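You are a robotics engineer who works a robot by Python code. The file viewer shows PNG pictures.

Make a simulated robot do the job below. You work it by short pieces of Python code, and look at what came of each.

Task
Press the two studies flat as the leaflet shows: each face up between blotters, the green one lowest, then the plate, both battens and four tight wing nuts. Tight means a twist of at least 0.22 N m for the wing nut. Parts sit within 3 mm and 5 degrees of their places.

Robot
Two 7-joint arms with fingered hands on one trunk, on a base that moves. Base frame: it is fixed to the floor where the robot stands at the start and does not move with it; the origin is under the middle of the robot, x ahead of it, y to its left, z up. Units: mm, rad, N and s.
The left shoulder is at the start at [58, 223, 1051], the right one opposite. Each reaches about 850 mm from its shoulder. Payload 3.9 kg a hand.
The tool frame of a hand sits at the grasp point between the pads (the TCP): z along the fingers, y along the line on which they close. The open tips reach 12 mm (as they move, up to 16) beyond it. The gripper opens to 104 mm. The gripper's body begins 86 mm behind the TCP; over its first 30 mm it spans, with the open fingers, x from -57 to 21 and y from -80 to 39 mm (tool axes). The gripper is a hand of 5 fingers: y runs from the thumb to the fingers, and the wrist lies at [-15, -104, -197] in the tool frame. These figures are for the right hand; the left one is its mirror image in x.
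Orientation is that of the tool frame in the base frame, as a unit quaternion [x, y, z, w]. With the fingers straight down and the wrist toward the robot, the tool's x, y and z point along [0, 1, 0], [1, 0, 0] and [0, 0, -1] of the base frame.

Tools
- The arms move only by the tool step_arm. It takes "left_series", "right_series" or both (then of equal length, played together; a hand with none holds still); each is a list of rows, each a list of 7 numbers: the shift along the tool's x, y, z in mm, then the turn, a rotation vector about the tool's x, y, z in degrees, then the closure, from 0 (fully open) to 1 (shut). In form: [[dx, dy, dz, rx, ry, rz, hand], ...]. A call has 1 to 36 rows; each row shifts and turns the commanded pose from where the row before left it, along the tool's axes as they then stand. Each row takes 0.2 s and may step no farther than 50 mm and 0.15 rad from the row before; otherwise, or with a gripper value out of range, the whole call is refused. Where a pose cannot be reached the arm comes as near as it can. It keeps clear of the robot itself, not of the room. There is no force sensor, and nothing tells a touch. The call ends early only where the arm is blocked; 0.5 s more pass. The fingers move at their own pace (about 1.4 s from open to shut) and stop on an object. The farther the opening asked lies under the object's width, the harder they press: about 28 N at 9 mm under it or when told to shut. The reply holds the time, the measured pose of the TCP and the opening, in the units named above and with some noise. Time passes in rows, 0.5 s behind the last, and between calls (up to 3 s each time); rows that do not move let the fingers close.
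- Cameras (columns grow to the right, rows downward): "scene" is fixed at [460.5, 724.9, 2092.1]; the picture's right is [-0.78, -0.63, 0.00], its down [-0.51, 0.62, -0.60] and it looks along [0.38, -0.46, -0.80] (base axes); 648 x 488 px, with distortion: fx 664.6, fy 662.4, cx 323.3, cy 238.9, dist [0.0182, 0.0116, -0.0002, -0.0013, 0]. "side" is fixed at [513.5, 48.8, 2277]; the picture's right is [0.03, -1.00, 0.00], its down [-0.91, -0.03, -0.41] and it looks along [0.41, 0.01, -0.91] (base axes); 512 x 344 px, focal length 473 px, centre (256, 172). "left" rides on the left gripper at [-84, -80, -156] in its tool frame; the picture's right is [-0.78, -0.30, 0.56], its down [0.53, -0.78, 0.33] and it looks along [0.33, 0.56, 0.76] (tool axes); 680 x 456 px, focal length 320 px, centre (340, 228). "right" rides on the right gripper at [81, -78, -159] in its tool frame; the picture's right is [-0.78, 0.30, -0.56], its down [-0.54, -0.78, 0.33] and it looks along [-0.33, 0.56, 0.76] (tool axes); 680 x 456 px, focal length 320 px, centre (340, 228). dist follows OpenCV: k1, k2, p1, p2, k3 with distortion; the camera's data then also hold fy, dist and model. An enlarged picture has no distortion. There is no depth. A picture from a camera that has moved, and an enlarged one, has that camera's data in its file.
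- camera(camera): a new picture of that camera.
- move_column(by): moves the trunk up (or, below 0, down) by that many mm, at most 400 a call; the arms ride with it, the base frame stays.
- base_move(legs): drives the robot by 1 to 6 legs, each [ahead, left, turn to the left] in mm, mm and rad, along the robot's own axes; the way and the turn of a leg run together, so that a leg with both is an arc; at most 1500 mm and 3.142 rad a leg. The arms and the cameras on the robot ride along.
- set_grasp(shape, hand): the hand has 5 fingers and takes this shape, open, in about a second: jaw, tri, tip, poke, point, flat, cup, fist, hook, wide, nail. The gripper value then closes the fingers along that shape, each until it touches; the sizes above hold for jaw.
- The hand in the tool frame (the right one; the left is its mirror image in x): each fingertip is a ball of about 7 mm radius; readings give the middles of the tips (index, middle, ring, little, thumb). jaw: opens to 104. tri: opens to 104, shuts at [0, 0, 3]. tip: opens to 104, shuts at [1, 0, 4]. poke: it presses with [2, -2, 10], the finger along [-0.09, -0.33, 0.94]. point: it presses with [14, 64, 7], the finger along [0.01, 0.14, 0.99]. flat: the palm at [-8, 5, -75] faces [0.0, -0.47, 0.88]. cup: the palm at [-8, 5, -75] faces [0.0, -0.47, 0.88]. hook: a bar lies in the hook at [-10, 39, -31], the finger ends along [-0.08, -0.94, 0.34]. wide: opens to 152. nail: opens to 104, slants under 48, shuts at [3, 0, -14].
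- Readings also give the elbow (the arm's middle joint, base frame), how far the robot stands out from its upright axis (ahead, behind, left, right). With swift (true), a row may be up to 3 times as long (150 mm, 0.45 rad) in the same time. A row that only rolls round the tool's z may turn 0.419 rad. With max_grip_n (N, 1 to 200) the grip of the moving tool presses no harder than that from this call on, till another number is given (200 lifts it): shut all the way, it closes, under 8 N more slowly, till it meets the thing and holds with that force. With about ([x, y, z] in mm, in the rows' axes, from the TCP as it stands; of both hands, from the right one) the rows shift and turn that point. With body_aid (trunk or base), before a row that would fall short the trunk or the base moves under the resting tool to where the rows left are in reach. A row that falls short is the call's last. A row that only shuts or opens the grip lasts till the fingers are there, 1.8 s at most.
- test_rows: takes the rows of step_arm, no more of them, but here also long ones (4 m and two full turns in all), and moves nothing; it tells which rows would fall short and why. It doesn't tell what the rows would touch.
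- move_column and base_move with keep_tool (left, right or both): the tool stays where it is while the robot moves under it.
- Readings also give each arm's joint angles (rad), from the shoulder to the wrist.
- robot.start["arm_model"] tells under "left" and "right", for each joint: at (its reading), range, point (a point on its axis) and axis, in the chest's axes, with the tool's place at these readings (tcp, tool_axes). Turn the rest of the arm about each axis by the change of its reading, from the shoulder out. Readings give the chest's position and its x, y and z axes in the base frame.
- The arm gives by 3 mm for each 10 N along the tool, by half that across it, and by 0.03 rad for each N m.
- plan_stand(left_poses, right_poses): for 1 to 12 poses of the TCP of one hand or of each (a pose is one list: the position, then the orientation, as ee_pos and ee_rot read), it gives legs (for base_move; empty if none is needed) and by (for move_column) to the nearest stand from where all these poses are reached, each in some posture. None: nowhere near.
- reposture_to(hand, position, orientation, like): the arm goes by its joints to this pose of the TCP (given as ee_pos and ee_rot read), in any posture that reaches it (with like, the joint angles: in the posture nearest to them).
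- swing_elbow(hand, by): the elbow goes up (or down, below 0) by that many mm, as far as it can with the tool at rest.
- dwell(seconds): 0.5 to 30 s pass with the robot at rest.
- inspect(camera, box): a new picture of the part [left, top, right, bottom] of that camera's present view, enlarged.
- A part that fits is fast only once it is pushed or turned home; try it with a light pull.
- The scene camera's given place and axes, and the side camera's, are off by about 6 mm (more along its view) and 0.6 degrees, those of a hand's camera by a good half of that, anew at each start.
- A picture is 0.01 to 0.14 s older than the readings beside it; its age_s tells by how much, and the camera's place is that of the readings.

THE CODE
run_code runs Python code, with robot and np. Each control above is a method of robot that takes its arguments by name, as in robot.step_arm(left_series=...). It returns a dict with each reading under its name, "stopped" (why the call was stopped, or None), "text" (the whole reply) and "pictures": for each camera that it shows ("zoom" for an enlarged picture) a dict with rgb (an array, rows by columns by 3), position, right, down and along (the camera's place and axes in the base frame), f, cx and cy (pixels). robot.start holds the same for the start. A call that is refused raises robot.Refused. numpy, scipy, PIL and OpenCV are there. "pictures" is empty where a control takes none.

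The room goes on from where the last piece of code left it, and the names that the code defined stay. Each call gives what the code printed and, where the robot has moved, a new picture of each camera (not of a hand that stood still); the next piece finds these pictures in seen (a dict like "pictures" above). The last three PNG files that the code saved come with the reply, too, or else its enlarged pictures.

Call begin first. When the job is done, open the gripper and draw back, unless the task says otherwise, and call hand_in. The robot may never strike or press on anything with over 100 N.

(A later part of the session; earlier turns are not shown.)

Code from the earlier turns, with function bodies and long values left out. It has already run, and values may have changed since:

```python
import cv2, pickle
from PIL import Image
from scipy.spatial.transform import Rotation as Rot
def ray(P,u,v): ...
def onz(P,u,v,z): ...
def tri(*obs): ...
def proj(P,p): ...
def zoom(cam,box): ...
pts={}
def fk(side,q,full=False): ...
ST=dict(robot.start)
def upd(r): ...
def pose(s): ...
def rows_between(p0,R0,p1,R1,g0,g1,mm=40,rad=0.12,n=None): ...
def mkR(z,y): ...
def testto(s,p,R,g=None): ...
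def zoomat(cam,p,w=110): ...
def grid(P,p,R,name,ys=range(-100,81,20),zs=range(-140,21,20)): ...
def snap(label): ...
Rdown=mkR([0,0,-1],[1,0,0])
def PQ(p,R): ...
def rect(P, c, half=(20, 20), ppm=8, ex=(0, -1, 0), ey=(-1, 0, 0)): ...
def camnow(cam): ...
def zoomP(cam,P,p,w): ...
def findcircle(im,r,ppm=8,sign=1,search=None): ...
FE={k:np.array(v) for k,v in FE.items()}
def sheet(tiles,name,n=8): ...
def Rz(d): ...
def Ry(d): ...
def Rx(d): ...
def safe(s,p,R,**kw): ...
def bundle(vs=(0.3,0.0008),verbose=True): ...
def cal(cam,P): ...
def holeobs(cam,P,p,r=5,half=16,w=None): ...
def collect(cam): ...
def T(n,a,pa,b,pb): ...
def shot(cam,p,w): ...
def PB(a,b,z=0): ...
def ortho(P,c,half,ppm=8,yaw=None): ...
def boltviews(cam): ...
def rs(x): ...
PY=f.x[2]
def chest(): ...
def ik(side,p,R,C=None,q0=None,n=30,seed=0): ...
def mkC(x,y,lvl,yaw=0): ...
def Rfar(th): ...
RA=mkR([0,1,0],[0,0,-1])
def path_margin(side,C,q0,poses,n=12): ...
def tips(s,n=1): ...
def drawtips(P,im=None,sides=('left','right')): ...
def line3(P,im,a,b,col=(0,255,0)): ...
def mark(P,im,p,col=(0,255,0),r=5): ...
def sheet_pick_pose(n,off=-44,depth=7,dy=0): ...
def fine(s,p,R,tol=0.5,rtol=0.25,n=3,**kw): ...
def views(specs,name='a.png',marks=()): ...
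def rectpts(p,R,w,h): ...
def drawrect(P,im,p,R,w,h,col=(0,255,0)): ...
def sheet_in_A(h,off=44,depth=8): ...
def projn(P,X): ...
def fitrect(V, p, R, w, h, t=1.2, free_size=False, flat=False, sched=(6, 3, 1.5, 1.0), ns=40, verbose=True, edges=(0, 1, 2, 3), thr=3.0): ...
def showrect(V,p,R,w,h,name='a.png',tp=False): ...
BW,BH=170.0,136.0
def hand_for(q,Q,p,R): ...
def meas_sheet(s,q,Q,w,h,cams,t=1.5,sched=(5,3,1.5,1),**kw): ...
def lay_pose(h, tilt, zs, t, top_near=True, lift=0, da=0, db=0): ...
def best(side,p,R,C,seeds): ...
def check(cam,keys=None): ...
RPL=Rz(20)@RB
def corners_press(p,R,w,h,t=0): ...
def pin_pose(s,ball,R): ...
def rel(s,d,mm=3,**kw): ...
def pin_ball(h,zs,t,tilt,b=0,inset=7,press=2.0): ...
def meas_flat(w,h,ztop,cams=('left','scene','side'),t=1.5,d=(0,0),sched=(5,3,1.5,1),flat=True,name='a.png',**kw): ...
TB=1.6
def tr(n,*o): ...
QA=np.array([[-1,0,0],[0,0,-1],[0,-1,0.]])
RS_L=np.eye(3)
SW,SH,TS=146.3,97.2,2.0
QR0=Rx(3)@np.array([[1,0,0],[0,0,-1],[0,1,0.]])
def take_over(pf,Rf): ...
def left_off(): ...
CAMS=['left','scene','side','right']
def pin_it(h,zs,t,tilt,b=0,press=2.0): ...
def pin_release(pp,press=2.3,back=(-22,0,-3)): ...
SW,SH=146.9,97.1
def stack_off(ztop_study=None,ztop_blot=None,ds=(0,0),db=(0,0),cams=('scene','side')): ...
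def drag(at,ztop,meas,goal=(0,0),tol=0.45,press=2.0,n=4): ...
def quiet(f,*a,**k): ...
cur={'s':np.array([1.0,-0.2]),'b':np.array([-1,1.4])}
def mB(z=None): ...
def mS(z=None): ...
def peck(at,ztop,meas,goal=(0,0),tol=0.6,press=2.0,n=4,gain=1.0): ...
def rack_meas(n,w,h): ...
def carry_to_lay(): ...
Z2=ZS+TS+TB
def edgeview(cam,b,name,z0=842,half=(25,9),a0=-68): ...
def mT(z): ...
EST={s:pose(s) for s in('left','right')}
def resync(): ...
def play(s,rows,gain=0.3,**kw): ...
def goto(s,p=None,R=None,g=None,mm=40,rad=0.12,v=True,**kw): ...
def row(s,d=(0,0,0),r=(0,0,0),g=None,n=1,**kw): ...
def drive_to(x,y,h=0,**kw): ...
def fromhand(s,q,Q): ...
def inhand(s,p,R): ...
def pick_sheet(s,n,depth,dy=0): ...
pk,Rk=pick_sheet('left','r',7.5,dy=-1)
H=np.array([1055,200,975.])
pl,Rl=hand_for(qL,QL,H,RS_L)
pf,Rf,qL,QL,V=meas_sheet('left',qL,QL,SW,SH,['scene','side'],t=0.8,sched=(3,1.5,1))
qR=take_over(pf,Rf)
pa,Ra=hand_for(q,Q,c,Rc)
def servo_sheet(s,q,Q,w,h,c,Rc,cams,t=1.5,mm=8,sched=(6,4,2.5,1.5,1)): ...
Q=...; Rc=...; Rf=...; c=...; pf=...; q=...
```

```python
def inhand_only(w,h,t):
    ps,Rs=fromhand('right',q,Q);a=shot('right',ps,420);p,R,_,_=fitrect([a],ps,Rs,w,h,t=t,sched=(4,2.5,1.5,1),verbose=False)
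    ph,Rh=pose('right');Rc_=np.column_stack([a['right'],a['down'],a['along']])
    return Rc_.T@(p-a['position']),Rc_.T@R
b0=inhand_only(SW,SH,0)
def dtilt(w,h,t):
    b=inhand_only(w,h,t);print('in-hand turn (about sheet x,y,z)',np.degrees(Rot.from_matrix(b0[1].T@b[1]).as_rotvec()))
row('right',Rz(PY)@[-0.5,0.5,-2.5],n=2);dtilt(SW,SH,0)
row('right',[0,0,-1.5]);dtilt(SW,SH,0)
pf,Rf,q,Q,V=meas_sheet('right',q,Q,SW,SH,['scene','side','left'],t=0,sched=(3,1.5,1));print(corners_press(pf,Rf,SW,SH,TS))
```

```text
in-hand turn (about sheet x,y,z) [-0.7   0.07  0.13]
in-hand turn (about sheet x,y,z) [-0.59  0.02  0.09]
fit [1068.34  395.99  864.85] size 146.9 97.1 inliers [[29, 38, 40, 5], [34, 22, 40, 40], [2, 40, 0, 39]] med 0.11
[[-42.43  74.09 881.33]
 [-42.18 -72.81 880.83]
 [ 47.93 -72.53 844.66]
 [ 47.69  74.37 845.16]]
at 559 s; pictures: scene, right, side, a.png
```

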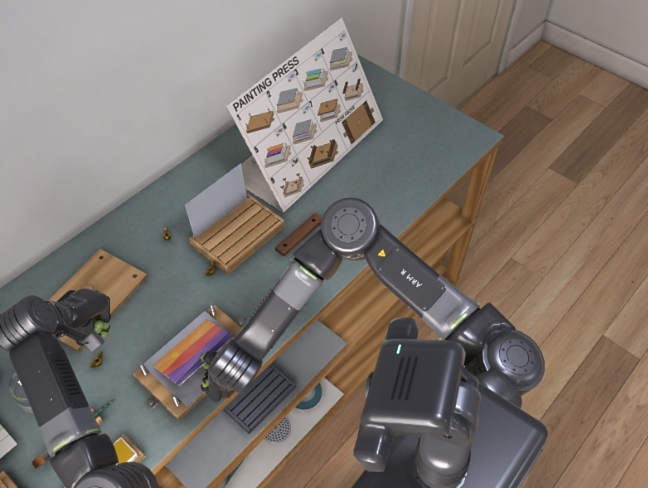

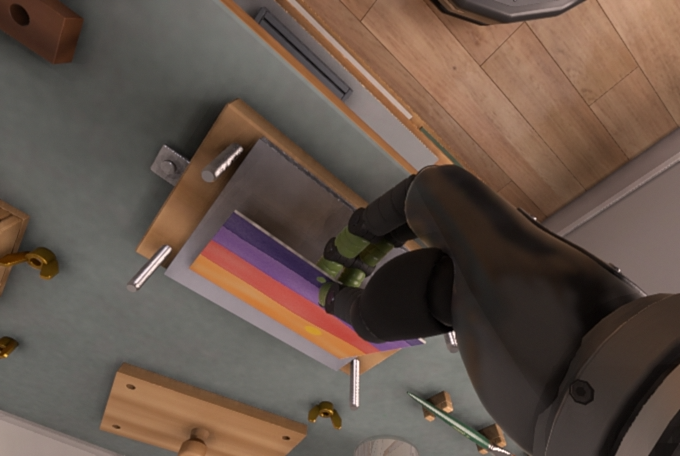

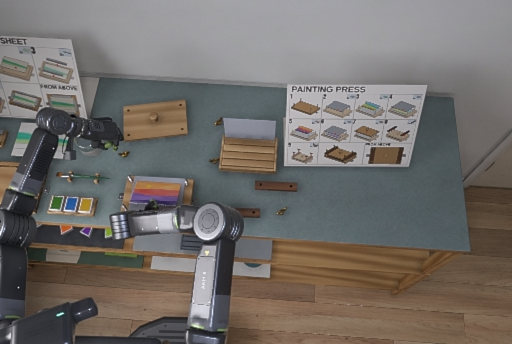

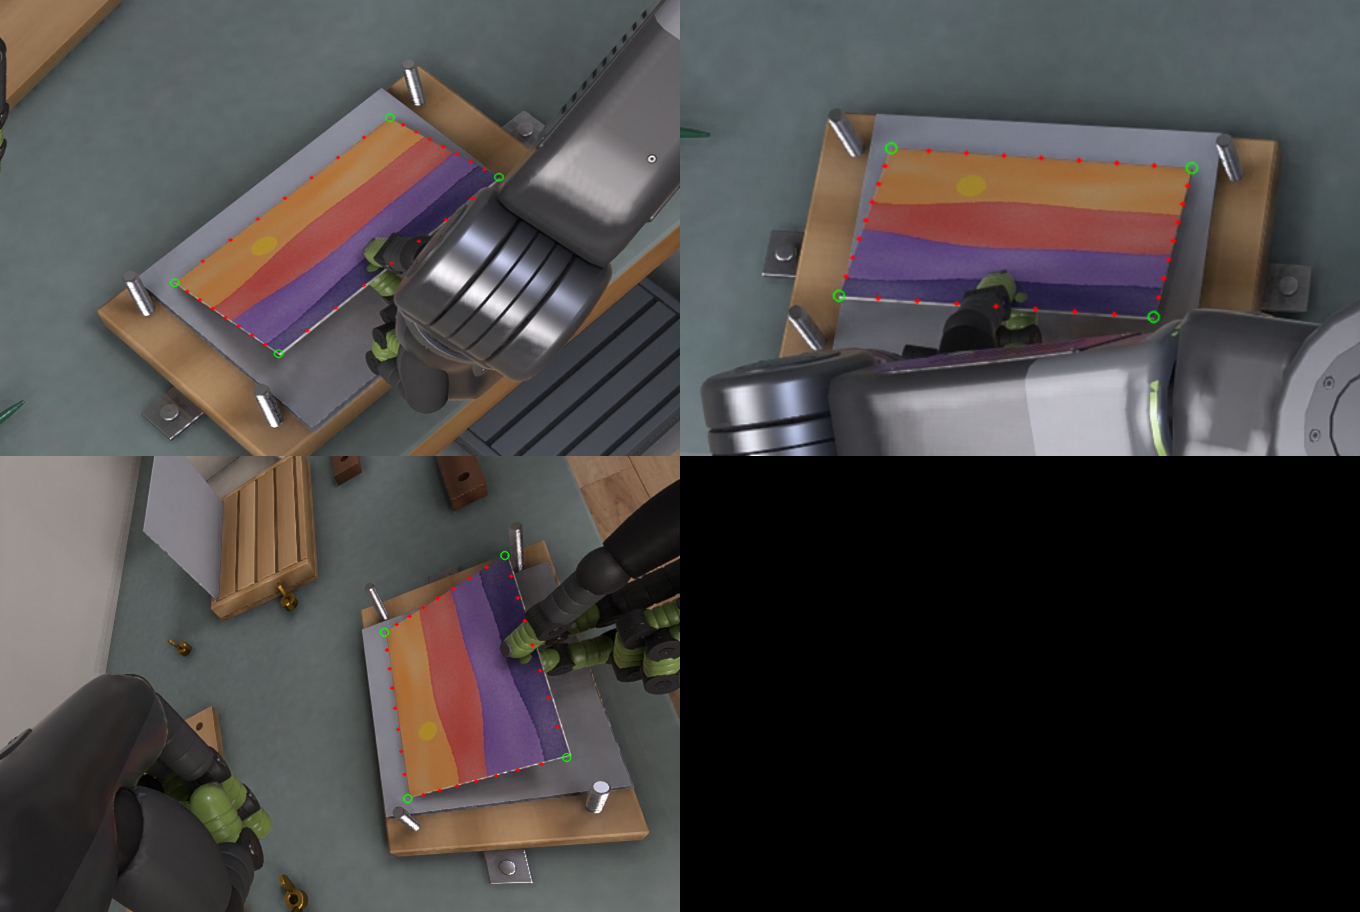

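```python
row('right',Rz(PY)@[0,-0.6,-0.6]);dtilt(SW,SH,0)
row('right',g=0.925);print(ST['right_opening'])
pf,Rf,q,Q,V=meas_sheet('right',q,Q,SW,SH,['scene','side'],t=0,sched=(5,3,1.5,1));print(corners_press(pf,Rf,SW,SH,TS))
row('right',Rz(PY)@[-40,0,0],n=1)
row('right',Rz(PY)@[-40,0,40],n=2)
safe('right',[950,250,1000],RA,mm=30)
cur['s']=np.zeros(2)
p_,R_,V=meas_flat(SW,SH,Z2+TS,cams=['scene','side'],t=0,sched=(5,3,1.5,1),name='b.png')
print('blotter 2',mT(Z2),cur['yaw'])
```

```text
in-hand turn (about sheet x,y,z) [-0.11 -0.5  -0.29]
6.3
fit [1068.96  394.26  862.35] size 146.9 97.1 inliers [[32, 37, 40, 40], [35, 20, 40, 36]] med 0.09
[[-41.84  72.7  877.06]
 [-41.98 -74.2  878.3 ]
 [ 48.82 -74.58 843.9 ]
 [ 48.96  72.32 842.66]]
right at [949.6 249.  999.8] err [-0.4 -1.  -0.2] rot [ 0.2  0.  -0.2] open 7.8
fit [1064.58  394.4   846.9 ] size 146.9 97.1 inliers [[40, 39, 40, 37], [40, 27, 39, 33]] med 0.14
offset (a,b,z) [ -0.18  -0.99 846.9 ] rot [0.   0.   0.13]
blotter 2 [-0.23  0.16] 0.5861460382210724
at 567 s; pictures: scene, right, side, b.png, a.png
```

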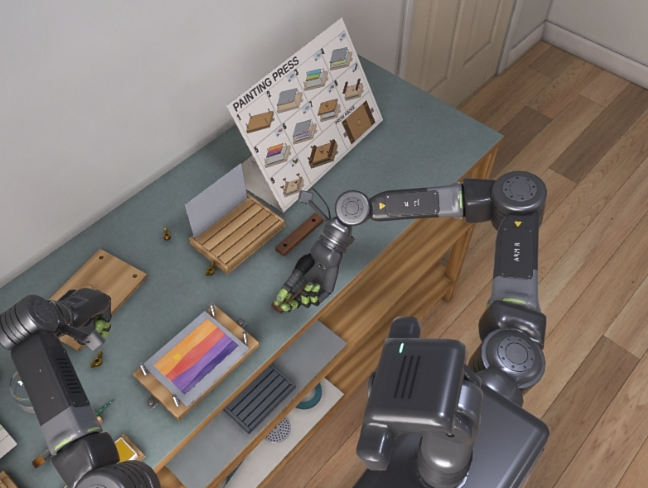

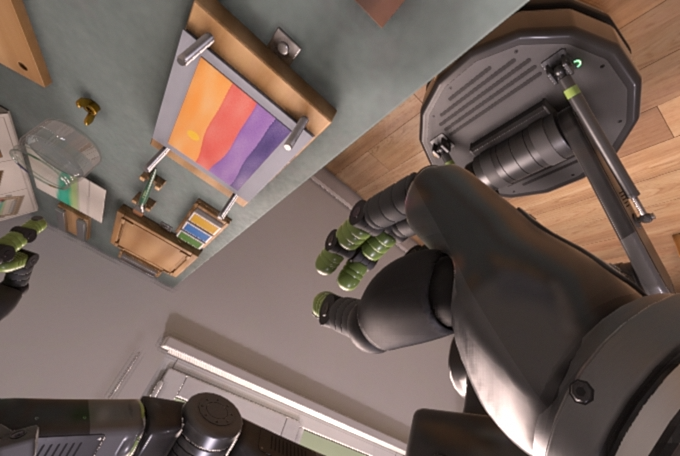

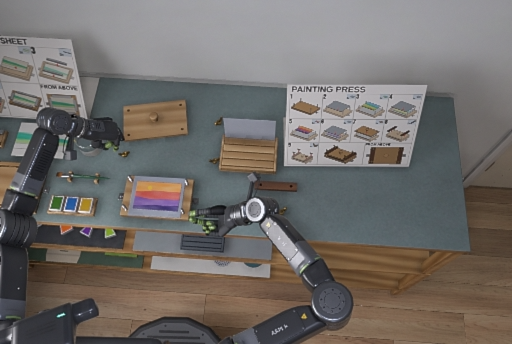

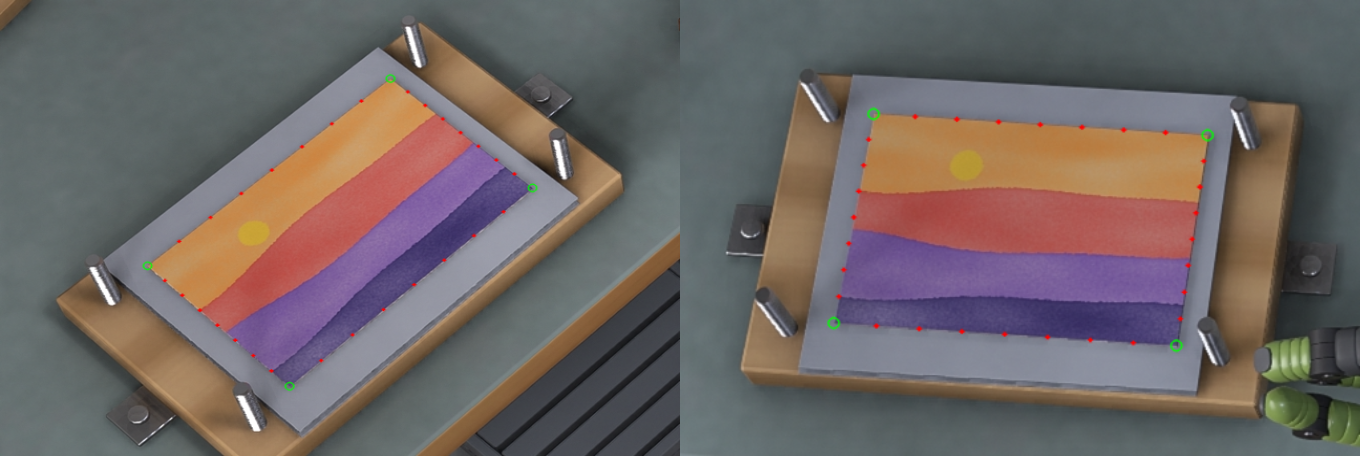

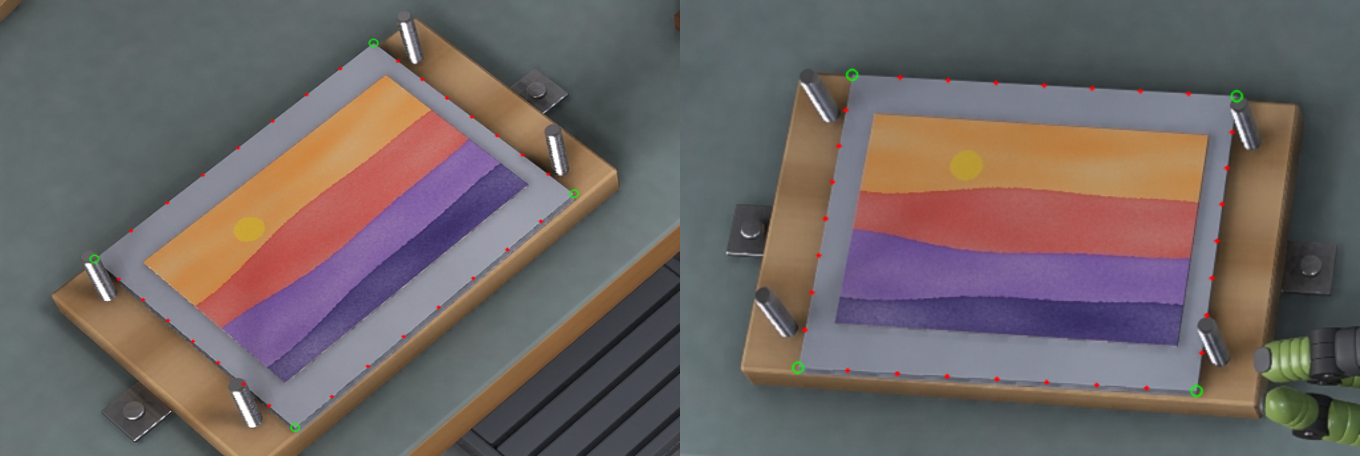

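```python
safe('left',[1040,620,1090],RPL)
safe('right',[950,220,1090],Rdown,mm=30)
play('right',[[0,0,0,0,0,0,0.86]])
drive_to(600,250)
pk,Rk=pick_sheet('right','b3',7.0)
views([('right',pk,250),('left',pk,120)])
```

```text
left at [1037.4  618.6 1090.3] err [-2.6 -1.4  0.3] rot [ 0.  -0.1 -0.2] open 0.3
right at [ 949.6  218.7 1090.4] err [-0.4 -1.3  0.4] rot [ 0.2  0.  -0.1] open 7.8
robot [599.4, 250.9, 0.004] chest [594.3, 248.3, 1141.6]
right at [1269.7  101.1 1028.1] err [-0.06  2.16  0.15] rot [0.  0.2 0.1] open 13.7
right at [1291.5   99.6  981.1] err [1.74 0.66 1.15] rot [0.  0.3 0.3] open 13.7
right at [1290.8  100.5  958. ] err [1.04 1.56 0.05] rot [-0.1 -0.1 -0. ] open 13.7
at 582 s; pictures: scene, right, left, side, a.png
```

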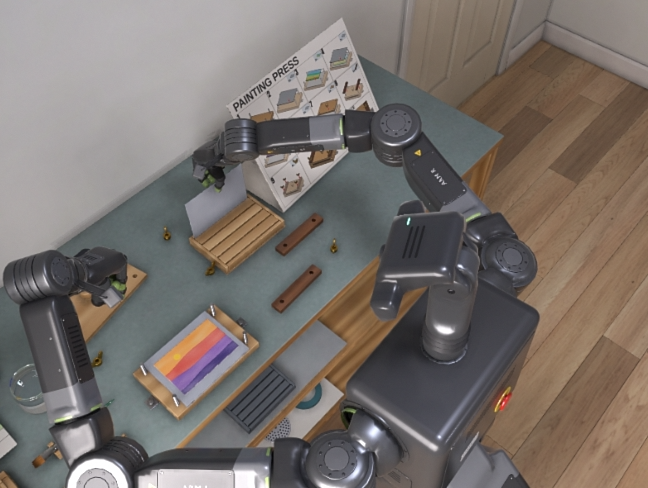

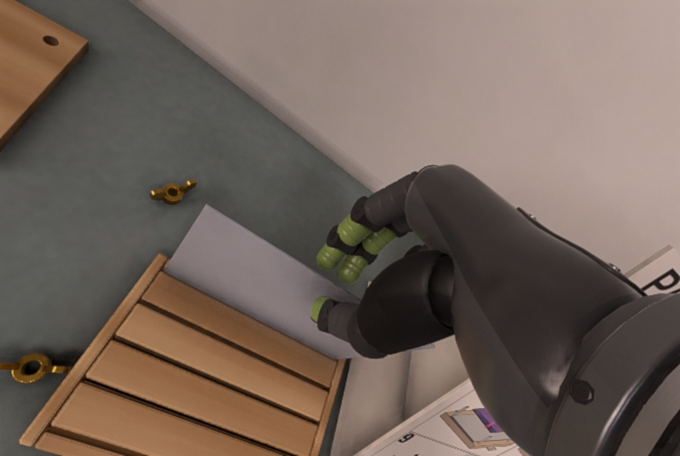

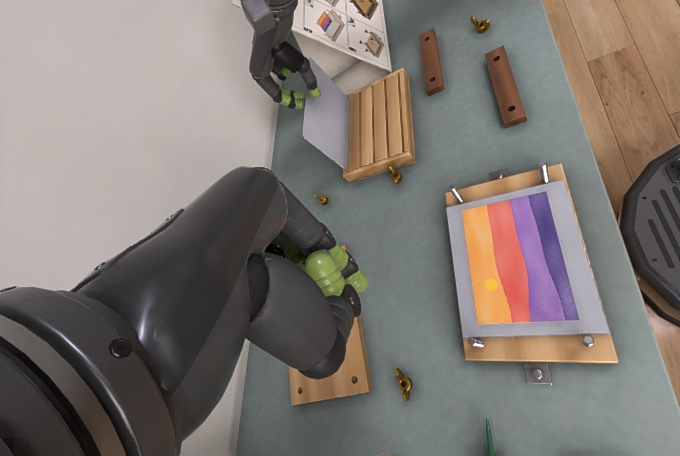

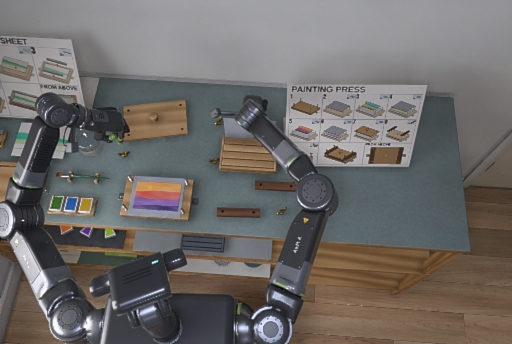

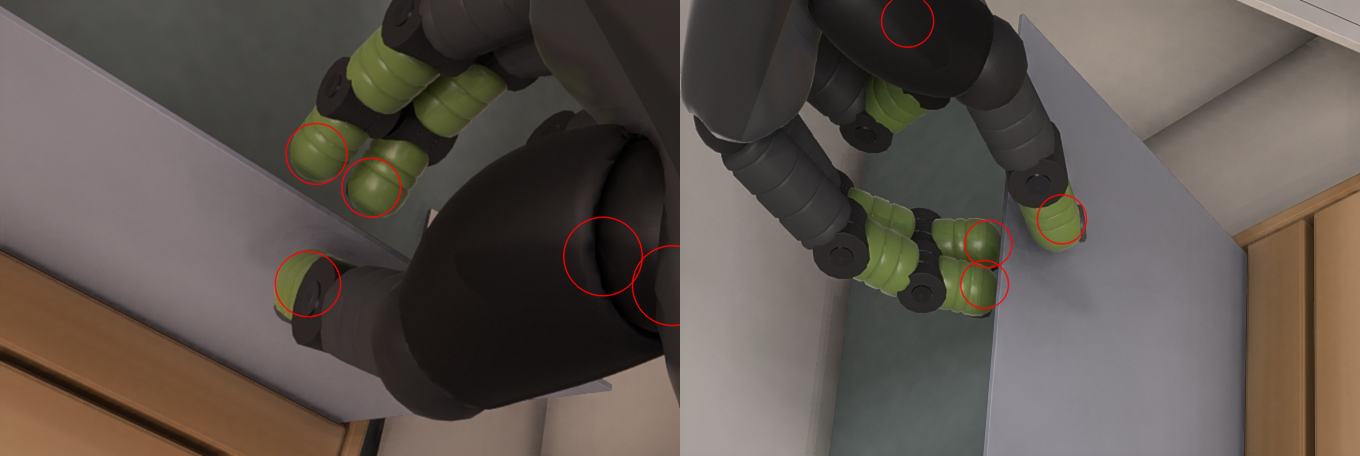

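```python
play('right',[[0,0,0,0,0,0,1.0]],max_grip_n=15)
upd(robot.dwell(seconds=0.5));print(ST['right_opening'],ST['right_fingertips'])
row('right',[0,0,40],n=5)
row('right',[-10,0,50],n=3)
assert safe('right',[1060,130,1090],Rk,mm=25)
assert safe('right',[1040,150,1010],RA,mm=20,rad=0.1)
drive_to(505,400)
q=np.array([0,-3,3.5-7+BH/2]);Q=Rx(2)@QA
pf,Rf,q,Q,V=meas_sheet('right',q,Q,BW,BH,['scene','right','side'],t=TB,sched=(8,5,3,1.5,1));print(q,Q.round(3))
c,Rc=lay_pose(BH,17,Z2,TB,lift=70,da=-0.9);pa,Ra=hand_for(q,Q,c,Rc)
assert safe('right',pa+[0,0,25],Ra,mm=20,rad=0.1)
safe('left',PB(90,120,990),RPL,mm=30)
for lift in (55,25,4):
    c,Rc=lay_pose(BH,17,Z2,TB,lift=lift,da=-0.9)
    pf,Rf,q,Q=servo_sheet('right',q,Q,BW,BH,c,Rc,CAMS,t=TB)
print(corners_press(pf,Rf,BW,BH,TB))
```

```text
0.1 [[9.3, 5.6, 2.9], [-8.8, 6.6, 2.9], [-24.4, -7.7, -62.2], [-36.1, -7.7, -68.2], [-0.1, -6.2, 3.4]]
right at [1058.7  130.5 1089.9] err [-1.3  0.5 -0.1] rot [ 0.  0. -0.] open 0.1
right at [1039.6  149.3 1010.2] err [-0.4 -0.7  0.2] rot [ 0.3 -0.3 -0.3] open 0.1
robot [506.0, 399.5, 0.005] chest [498.6, 398.1, 1143.7]
fit [ 946.92  363.08 1013.72] size 170.0 136.0 inliers [[40, 40, 38, 19], [40, 40, 21, 0], [13, 40, 37, 39]] med 0.13
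[-0.93 -3.24 64.98] [[-1.   -0.   -0.01]
 [ 0.01  0.04 -1.  ]
 [ 0.   -1.   -0.04]]
right at [1005.6  397.7  979.5] err [ 0.57  0.47 -0.43] rot [-0.   0.2  0.3] open 0.1
left at [1160.9  509.   991.8] err [ 0.48 -1.97  1.8 ] rot [ 0.1  0.  -0.2] open 0.3
fit [1067.67  396.33  919.91] size 170.0 136.0 inliers [[0, 0, 6, 40], [40, 37, 35, 39], [40, 35, 32, 36], [38, 34, 20, 0]] med 0.11
  sheet err (a,b,z) [ 0.27  1.08 -1.4 ] rot [-2.12  1.9   0.84]
fit [1066.15  394.93  891.39] size 170.0 136.0 inliers [[0, 2, 19, 40], [40, 38, 34, 36], [40, 40, 34, 40], [37, 39, 15, 39]] med 0.16
  sheet err (a,b,z) [-1.18 -0.39  0.08] rot [-0.12 -0.1  -0.19]
fit [1067.31  394.22  870.6 ] size 170.0 136.0 inliers [[0, 1, 4, 39], [38, 40, 28, 0], [40, 39, 19, 36], [33, 10, 3, 0]] med 0.14
  sheet err (a,b,z) [ 0.01 -1.05  0.29] rot [-1.48  0.49 -0.05]
[[ 66.86 -86.64 850.85]
 [ 66.99  83.31 846.45]
 [-62.73  84.46 887.3 ]
 [-62.85 -85.48 891.7 ]]
at 608 s; pictures: scene, right, left, side, a.png
```

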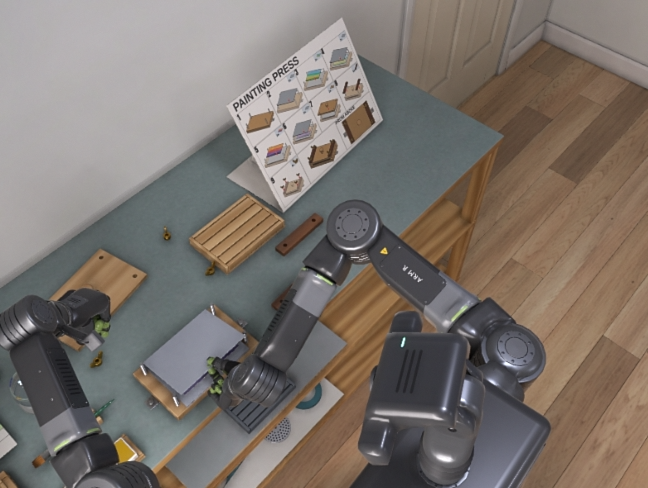

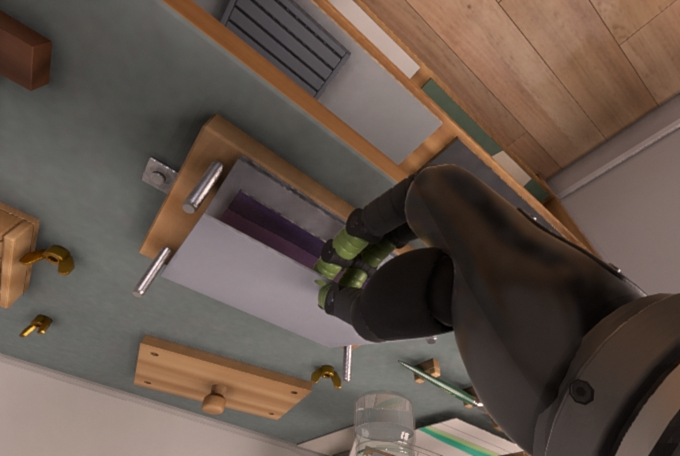

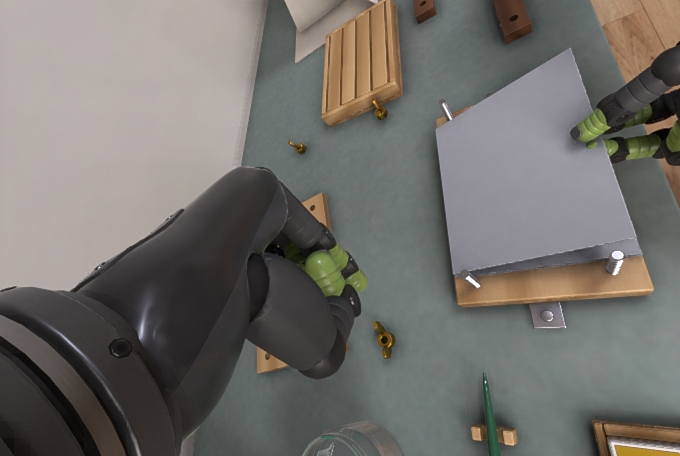

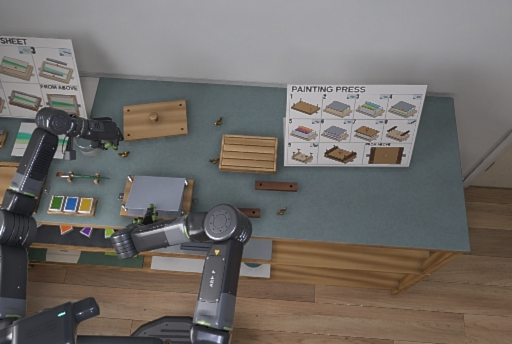

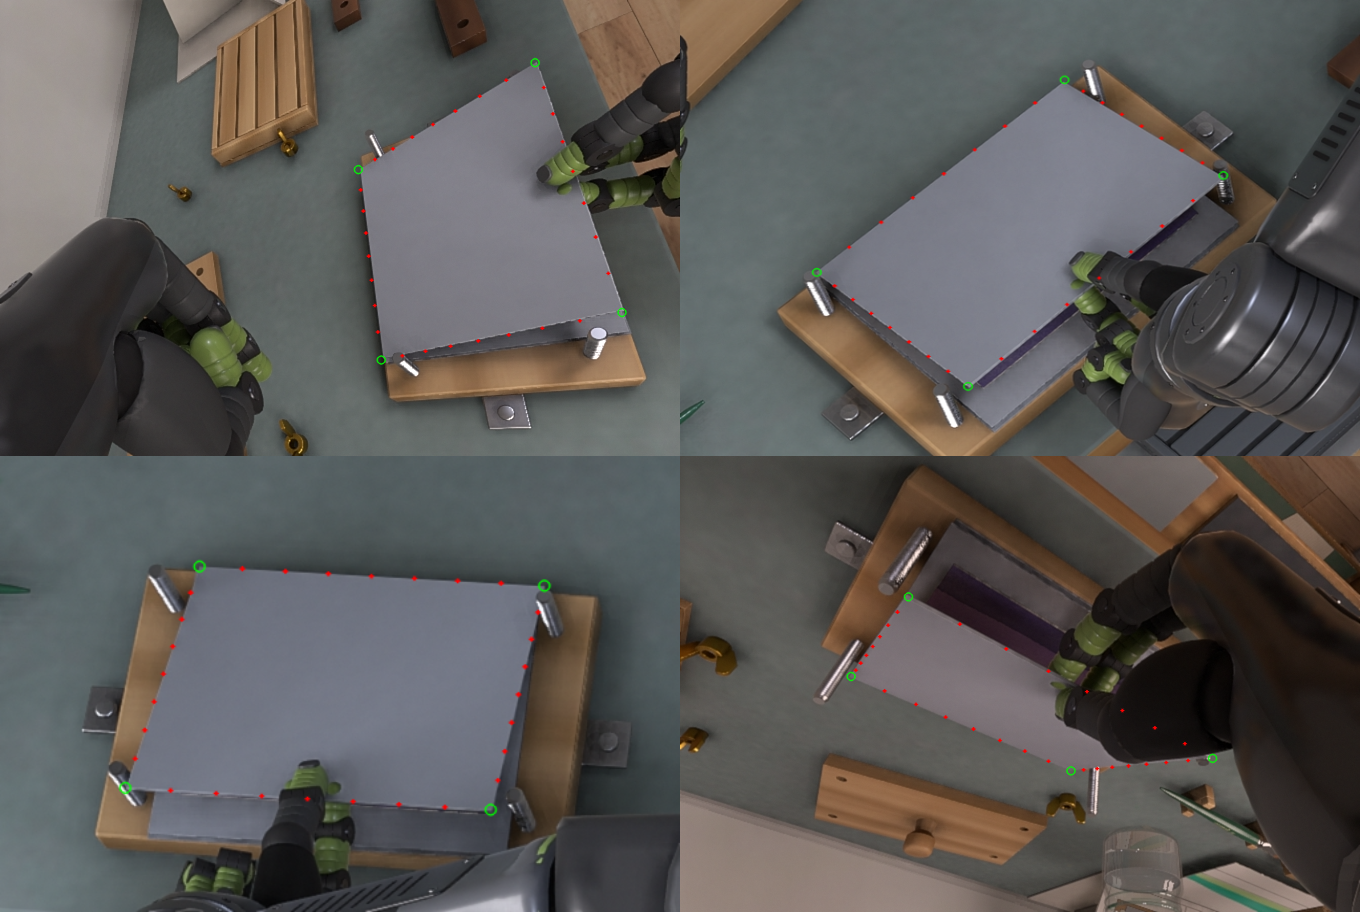

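```python
pf,Rf,q,Q,V=meas_sheet('right',q,Q,BW,BH,['scene','side'],t=0.8,sched=(4,3,1.5,1));cp=corners_press(pf,Rf,BW,BH,TB);print(cp)
c,Rc=lay_pose(BH,17,Z2,TB,lift=2.5,da=-0.8)
pf,Rf,q,Q=servo_sheet('right',q,Q,BW,BH,c,Rc,['scene','side'],t=0.8,sched=(4,3,1.5,1));cp=corners_press(pf,Rf,BW,BH,TB);print(cp)
```

```text
fit [1067.64  394.42  869.12] size 170.0 136.0 inliers [[40, 40, 35, 40], [40, 39, 18, 36]] med 0.09
[[ 67.35 -86.21 849.03]
 [ 67.4   83.76 846.07]
 [-62.56  84.5  886.14]
 [-62.61 -85.48 889.11]]
fit [1067.34  394.17  870.38] size 170.0 136.0 inliers [[40, 40, 39, 40], [40, 38, 23, 37]] med 0.08
  sheet err (a,b,z) [-0.05 -1.09  1.57] rot [-3.12 -0.08 -0.43]
[[ 66.53 -87.61 853.72]
 [ 67.81  82.13 844.48]
 [-62.29  85.26 883.98]
 [-63.57 -84.48 893.22]]
at 609 s; pictures: scene, right, side, a.png
```

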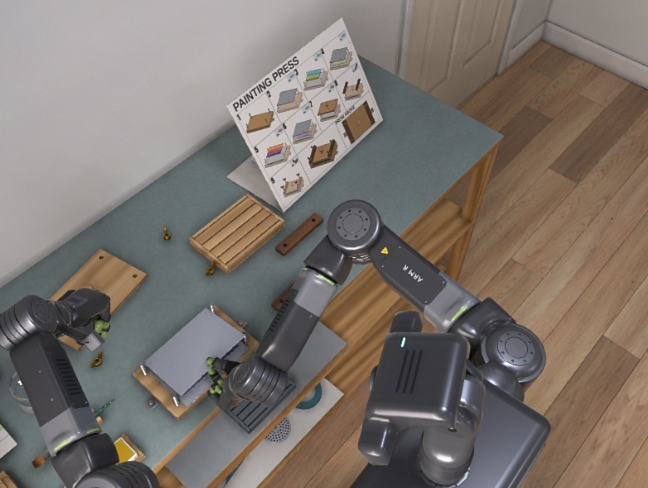

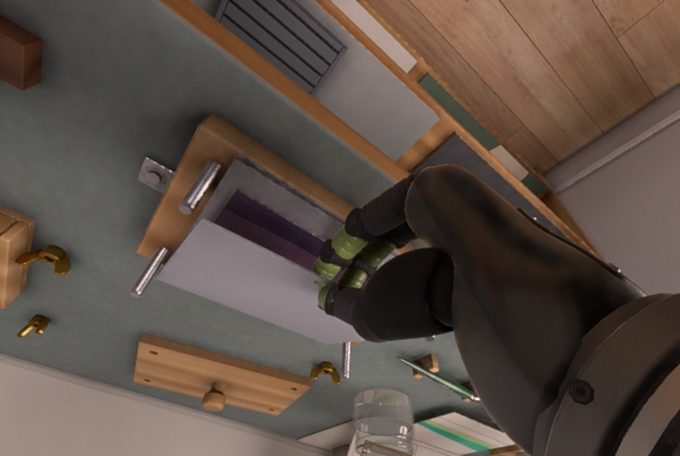

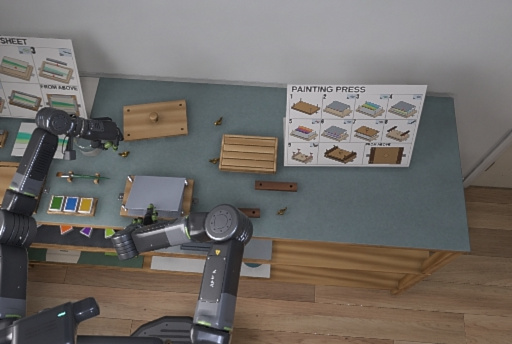

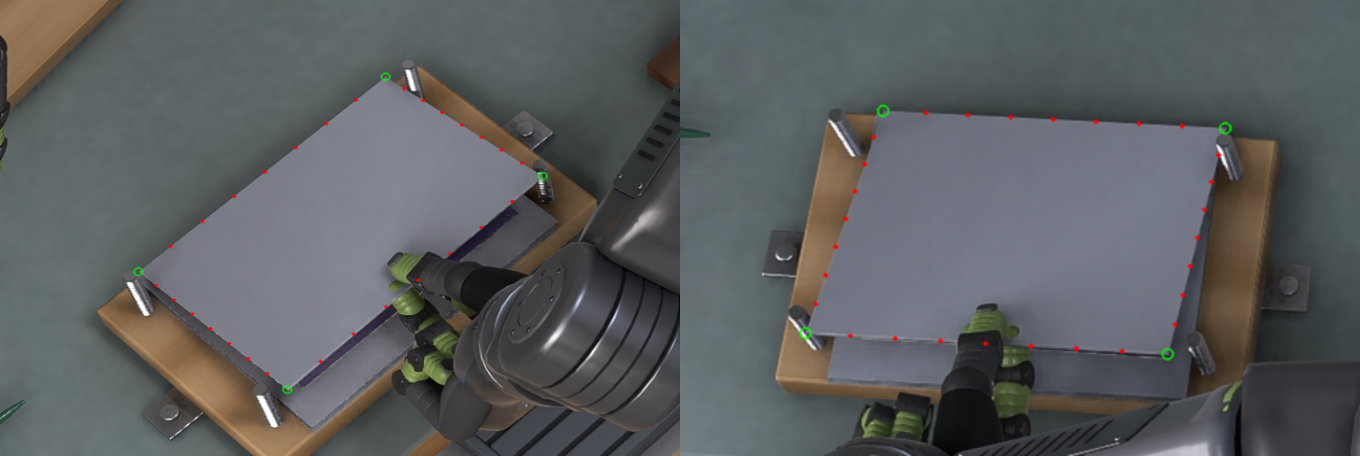

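```python
row('right',[0,0,7],n=2)
for lift in (6,5):
    c,Rc=lay_pose(BH,17,Z2,TB,lift=lift,da=-0.8)
    pf,Rf,q,Q=servo_sheet('right',q,Q,BW,BH,c,Rc,['scene','side'],t=0.8,sched=(7,5,3,1.5,1));cp=corners_press(pf,Rf,BW,BH,TB);print(cp)
print(ST['right_fingertips'],EST['right'][1].round(2))
```

```text
fit [1067.32  396.87  870.82] size 170.0 136.0 inliers [[40, 37, 36, 39], [40, 39, 33, 39]] med 0.07
  sheet err (a,b,z) [-0.2   1.6  -1.49] rot [2.2  1.13 1.14]
[[ 68.2  -81.2  844.91]
 [ 64.88  88.64 851.46]
 [-64.33  84.49 893.69]
 [-61.01 -85.35 887.14]]
fit [1067.65  395.71  870.45] size 170.0 136.0 inliers [[40, 39, 36, 40], [40, 39, 32, 37]] med 0.07
  sheet err (a,b,z) [ 0.18  0.46 -0.86] rot [ 0.05  0.44 -0.1 ]
[[ 67.07 -84.64 848.48]
 [ 67.37  85.36 848.62]
 [-62.39  85.56 889.37]
 [-62.68 -84.44 889.23]]
[[8.8, 3.0, 4.1], [-9.9, 6.5, 3.0], [-24.7, -4.5, -66.0], [-36.9, -6.2, -70.5], [-1.1, -5.9, 3.0]] [[-0.07 -0.28  0.96]
 [-0.99  0.09 -0.04]
 [-0.08 -0.96 -0.28]]
at 612 s; pictures: scene, right, side, a.png
```

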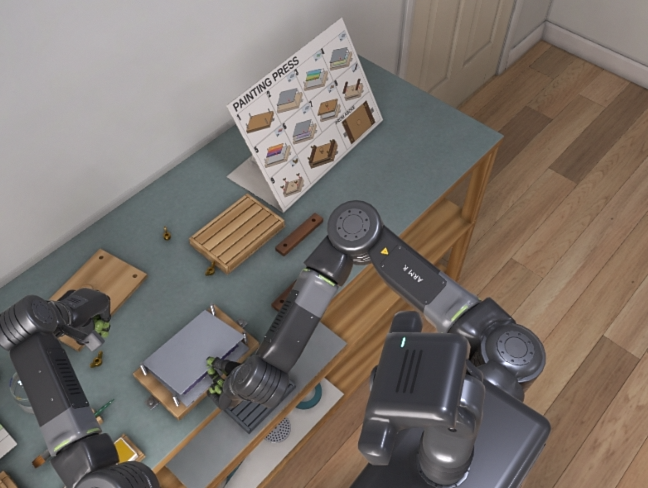

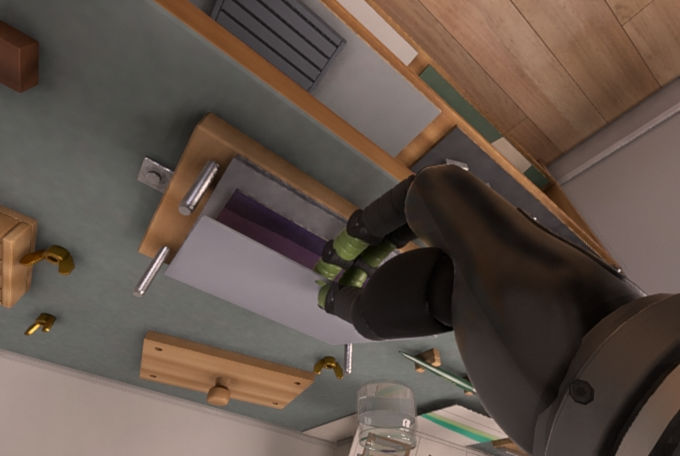

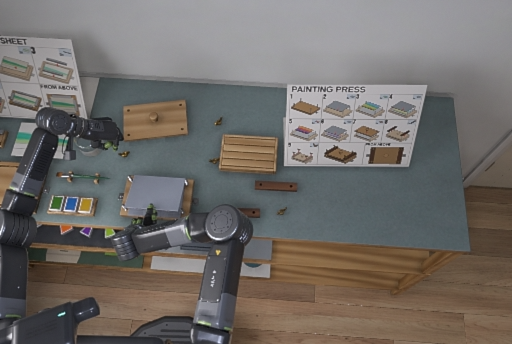

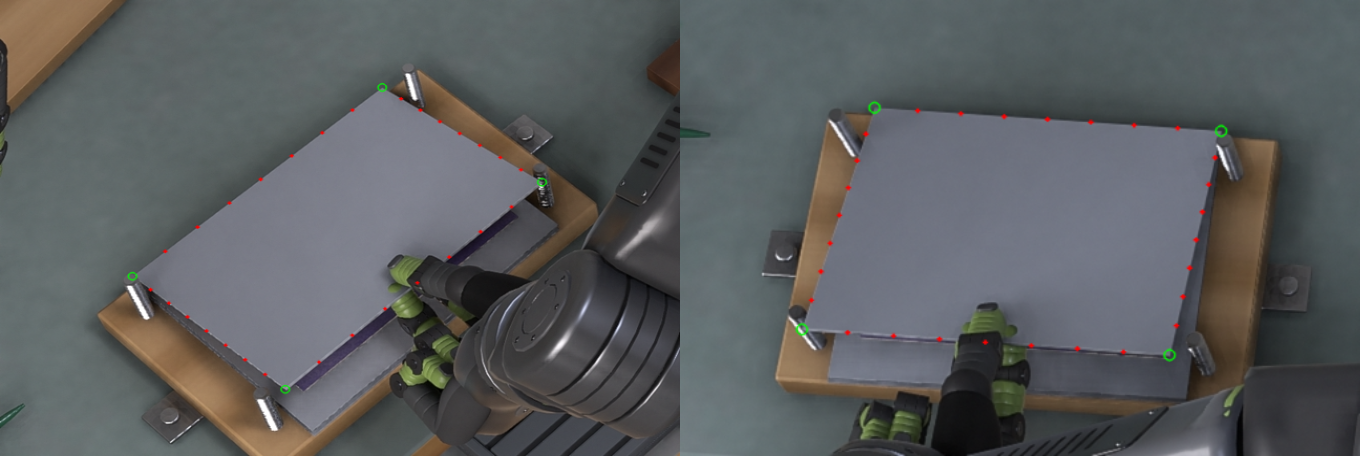

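```python
row('right',Rz(PY)@[0,-0.3,-4.0],n=2)
pf,Rf,q,Q,V=meas_sheet('right',q,Q,BW,BH,['scene','side'],t=0.8,sched=(5,3,1.5,1));cp=corners_press(pf,Rf,BW,BH,TB);print(cp)
Z3=Z2+TS+TB
if abs(cp[:2,0].mean()-67.2)<1.2 and abs(cp[:,1].mean())<1.3 and cp[:2,2].min()<846:
    row('right',g=0.925);print(ST['right_opening'])
    pf,Rf,q,Q,V=meas_sheet('right',q,Q,BW,BH,['scene','side'],t=0.8,sched=(5,3,1.5,1));print(corners_press(pf,Rf,BW,BH,TB))
    row('right',Rz(PY)@[-40,0,-4],n=1)
    row('right',Rz(PY)@[-20,0,40],n=2)
    p_,R_,V=meas_flat(BW,BH,Z3,cams=['scene','side'],t=0,sched=(4,2,1.5,1))
    edgeview('right',-70,'b.png',z0=845,half=(25,10))
```

```text
fit [1067.34  395.19  867.05] size 170.0 136.0 inliers [[40, 40, 37, 40], [39, 40, 27, 38]] med 0.06
[[ 66.79 -85.16 845.08]
 [ 67.1   84.84 845.32]
 [-62.68  85.02 885.96]
 [-62.99 -84.98 885.73]]
5.7
fit [1067.29  394.66  865.45] size 170.0 136.0 inliers [[40, 40, 35, 40], [40, 40, 32, 37]] med 0.08
[[ 67.18 -85.76 845.01]
 [ 67.52  84.24 844.8 ]
 [-63.06  84.55 882.81]
 [-63.4  -85.45 883.02]]
fit [1063.84  395.01  848.5 ] size 170.0 136.0 inliers [[40, 39, 38, 40], [40, 28, 40, 17]] med 0.17
offset (a,b,z) [ -0.96  -0.42 848.5 ] rot [ 0.    0.   -0.14]
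cam [-183.46  -19.31  190.74]
at 616 s; pictures: scene, right, side, a.png, b.png
```

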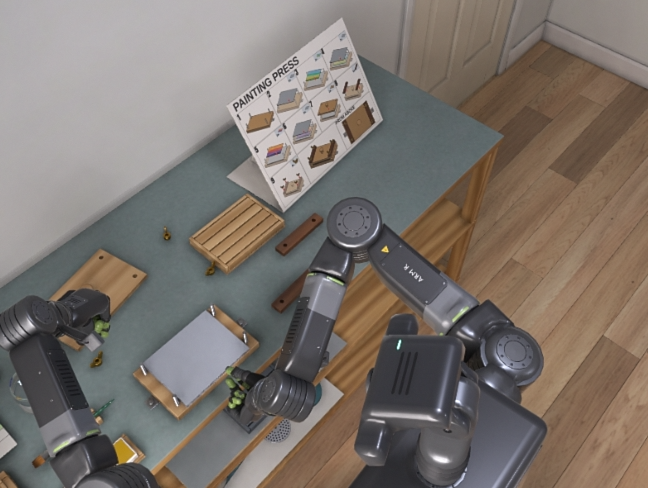

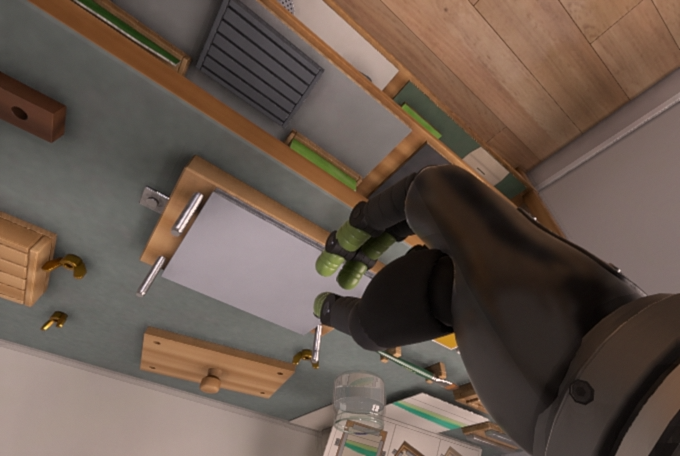

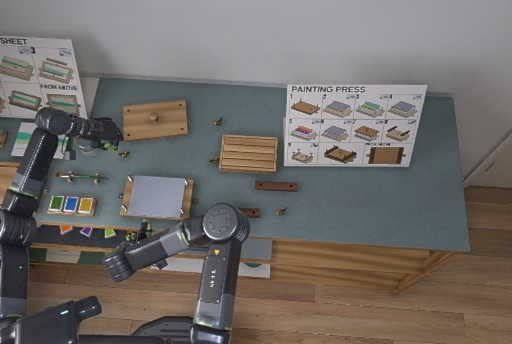

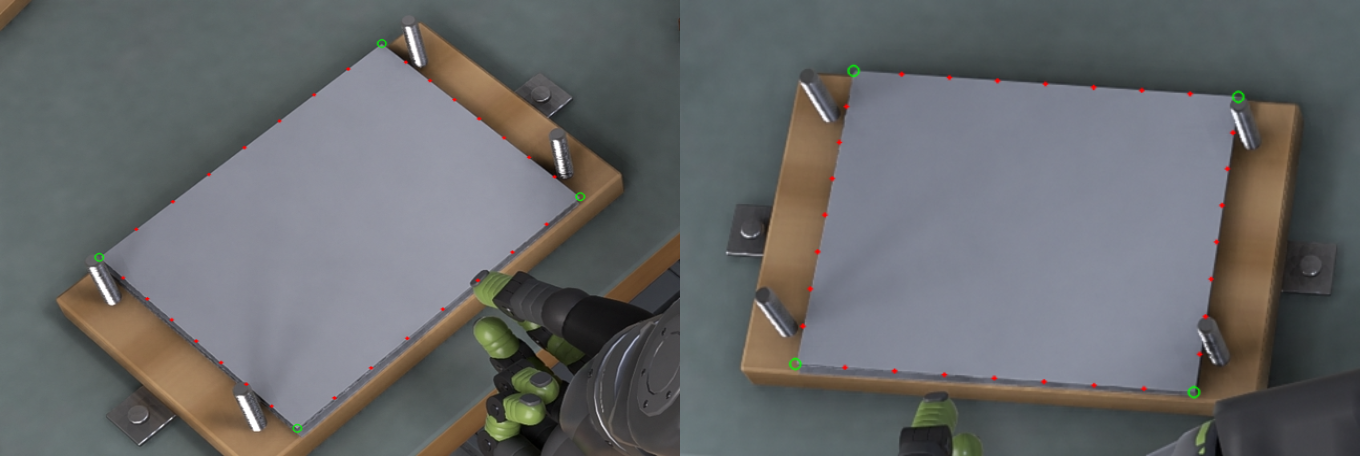

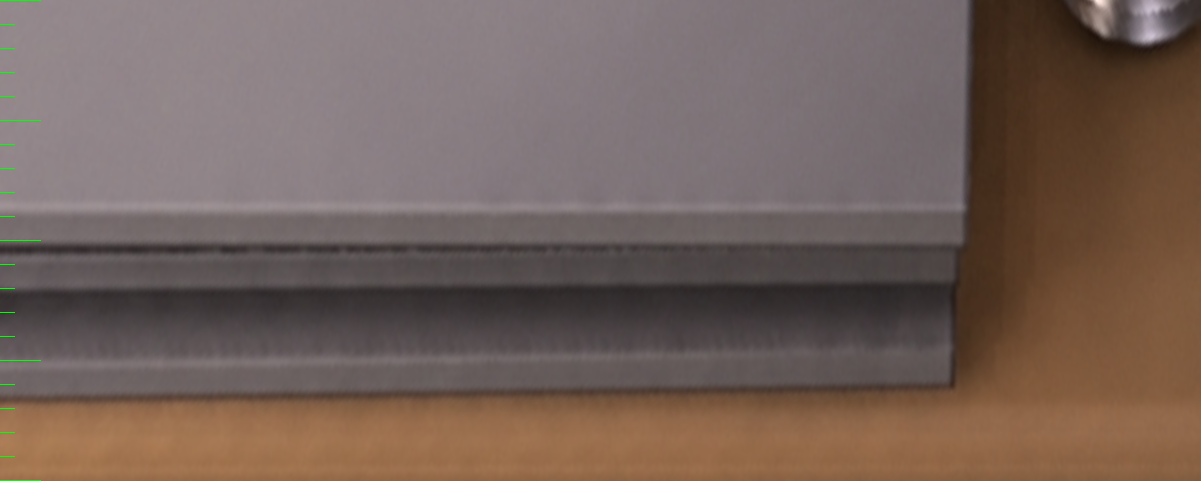

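```python
def profile(cam,p,half=(30,25),ppm=12,w=115):
    a=shot(cam,p,w);d=np.array(p)-a['position'];d[2]=0;d/=np.linalg.norm(d);ex=np.cross(d,[0,0,1])
    im=rect(a,p,half,ppm,ex=ex,ey=[0,0,-1]).copy()
    for k in range(-half[1],half[1]+1,5): cv2.line(im,(0,(half[1]+k)*ppm),(25,(half[1]+k)*ppm),(0,255,0),1);cv2.putText(im,'%d'%(p[2]-k),(28,(half[1]+k)*ppm+4),0,0.4,(0,255,0),1)
    for k in range(-half[0],half[0]+1,5): cv2.line(im,((half[0]+k)*ppm,0),((half[0]+k)*ppm,20 if k else 40),(0,255,0),1)
    e=a['position']-p;print('elev',np.degrees(np.arctan2(e[2],np.hypot(e[0],e[1]))),'dist',np.linalg.norm(e))
    return im
hp=np.array([FE[k] for k in('pfl','pfr','pnl','pnr')]);PLC=hp.mean(0);d=(hp[0]+hp[2]-hp[1]-hp[3]);PLY=np.degrees(np.arctan2(-d[0],d[1]));print(PLC,PLY)
Rlow=Rz(PY)@mkR([1,0,0.05],[0,0,-1])
safe('right',PB(-130,20,850),Rlow,mm=20)
upd(robot.dwell(seconds=0.5))
Image.fromarray(profile('right',np.array([PLC[0],PLC[1],850]))).save('a.png')
Image.fromarray(np.hstack([profile('right',np.array([*pts['p nut'][:2],830]),(25,20)),profile('right',np.array([*pts['nut3'][:2],830]),(25,20))])).save('b.png')
edgeview('right',-70,'c.png',z0=845,half=(25,10))
```

```text
[1358.99  438.55  831.87] 8.561427193140203
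right at [937.4 421.6 849.3] err [ 1.49  0.05 -0.7 ] rot [ 0.1 -0.2 -0. ] open 5.7
elev 6.845770655817132 dist 597.1692684144653
elev 10.64633008839303 dist 493.5469732669717
elev 11.393437082423208 dist 461.5700497884109
cam [-221.32    9.39   76.18]
at 618 s; pictures: scene, right, side, a.png, b.png, c.png
```

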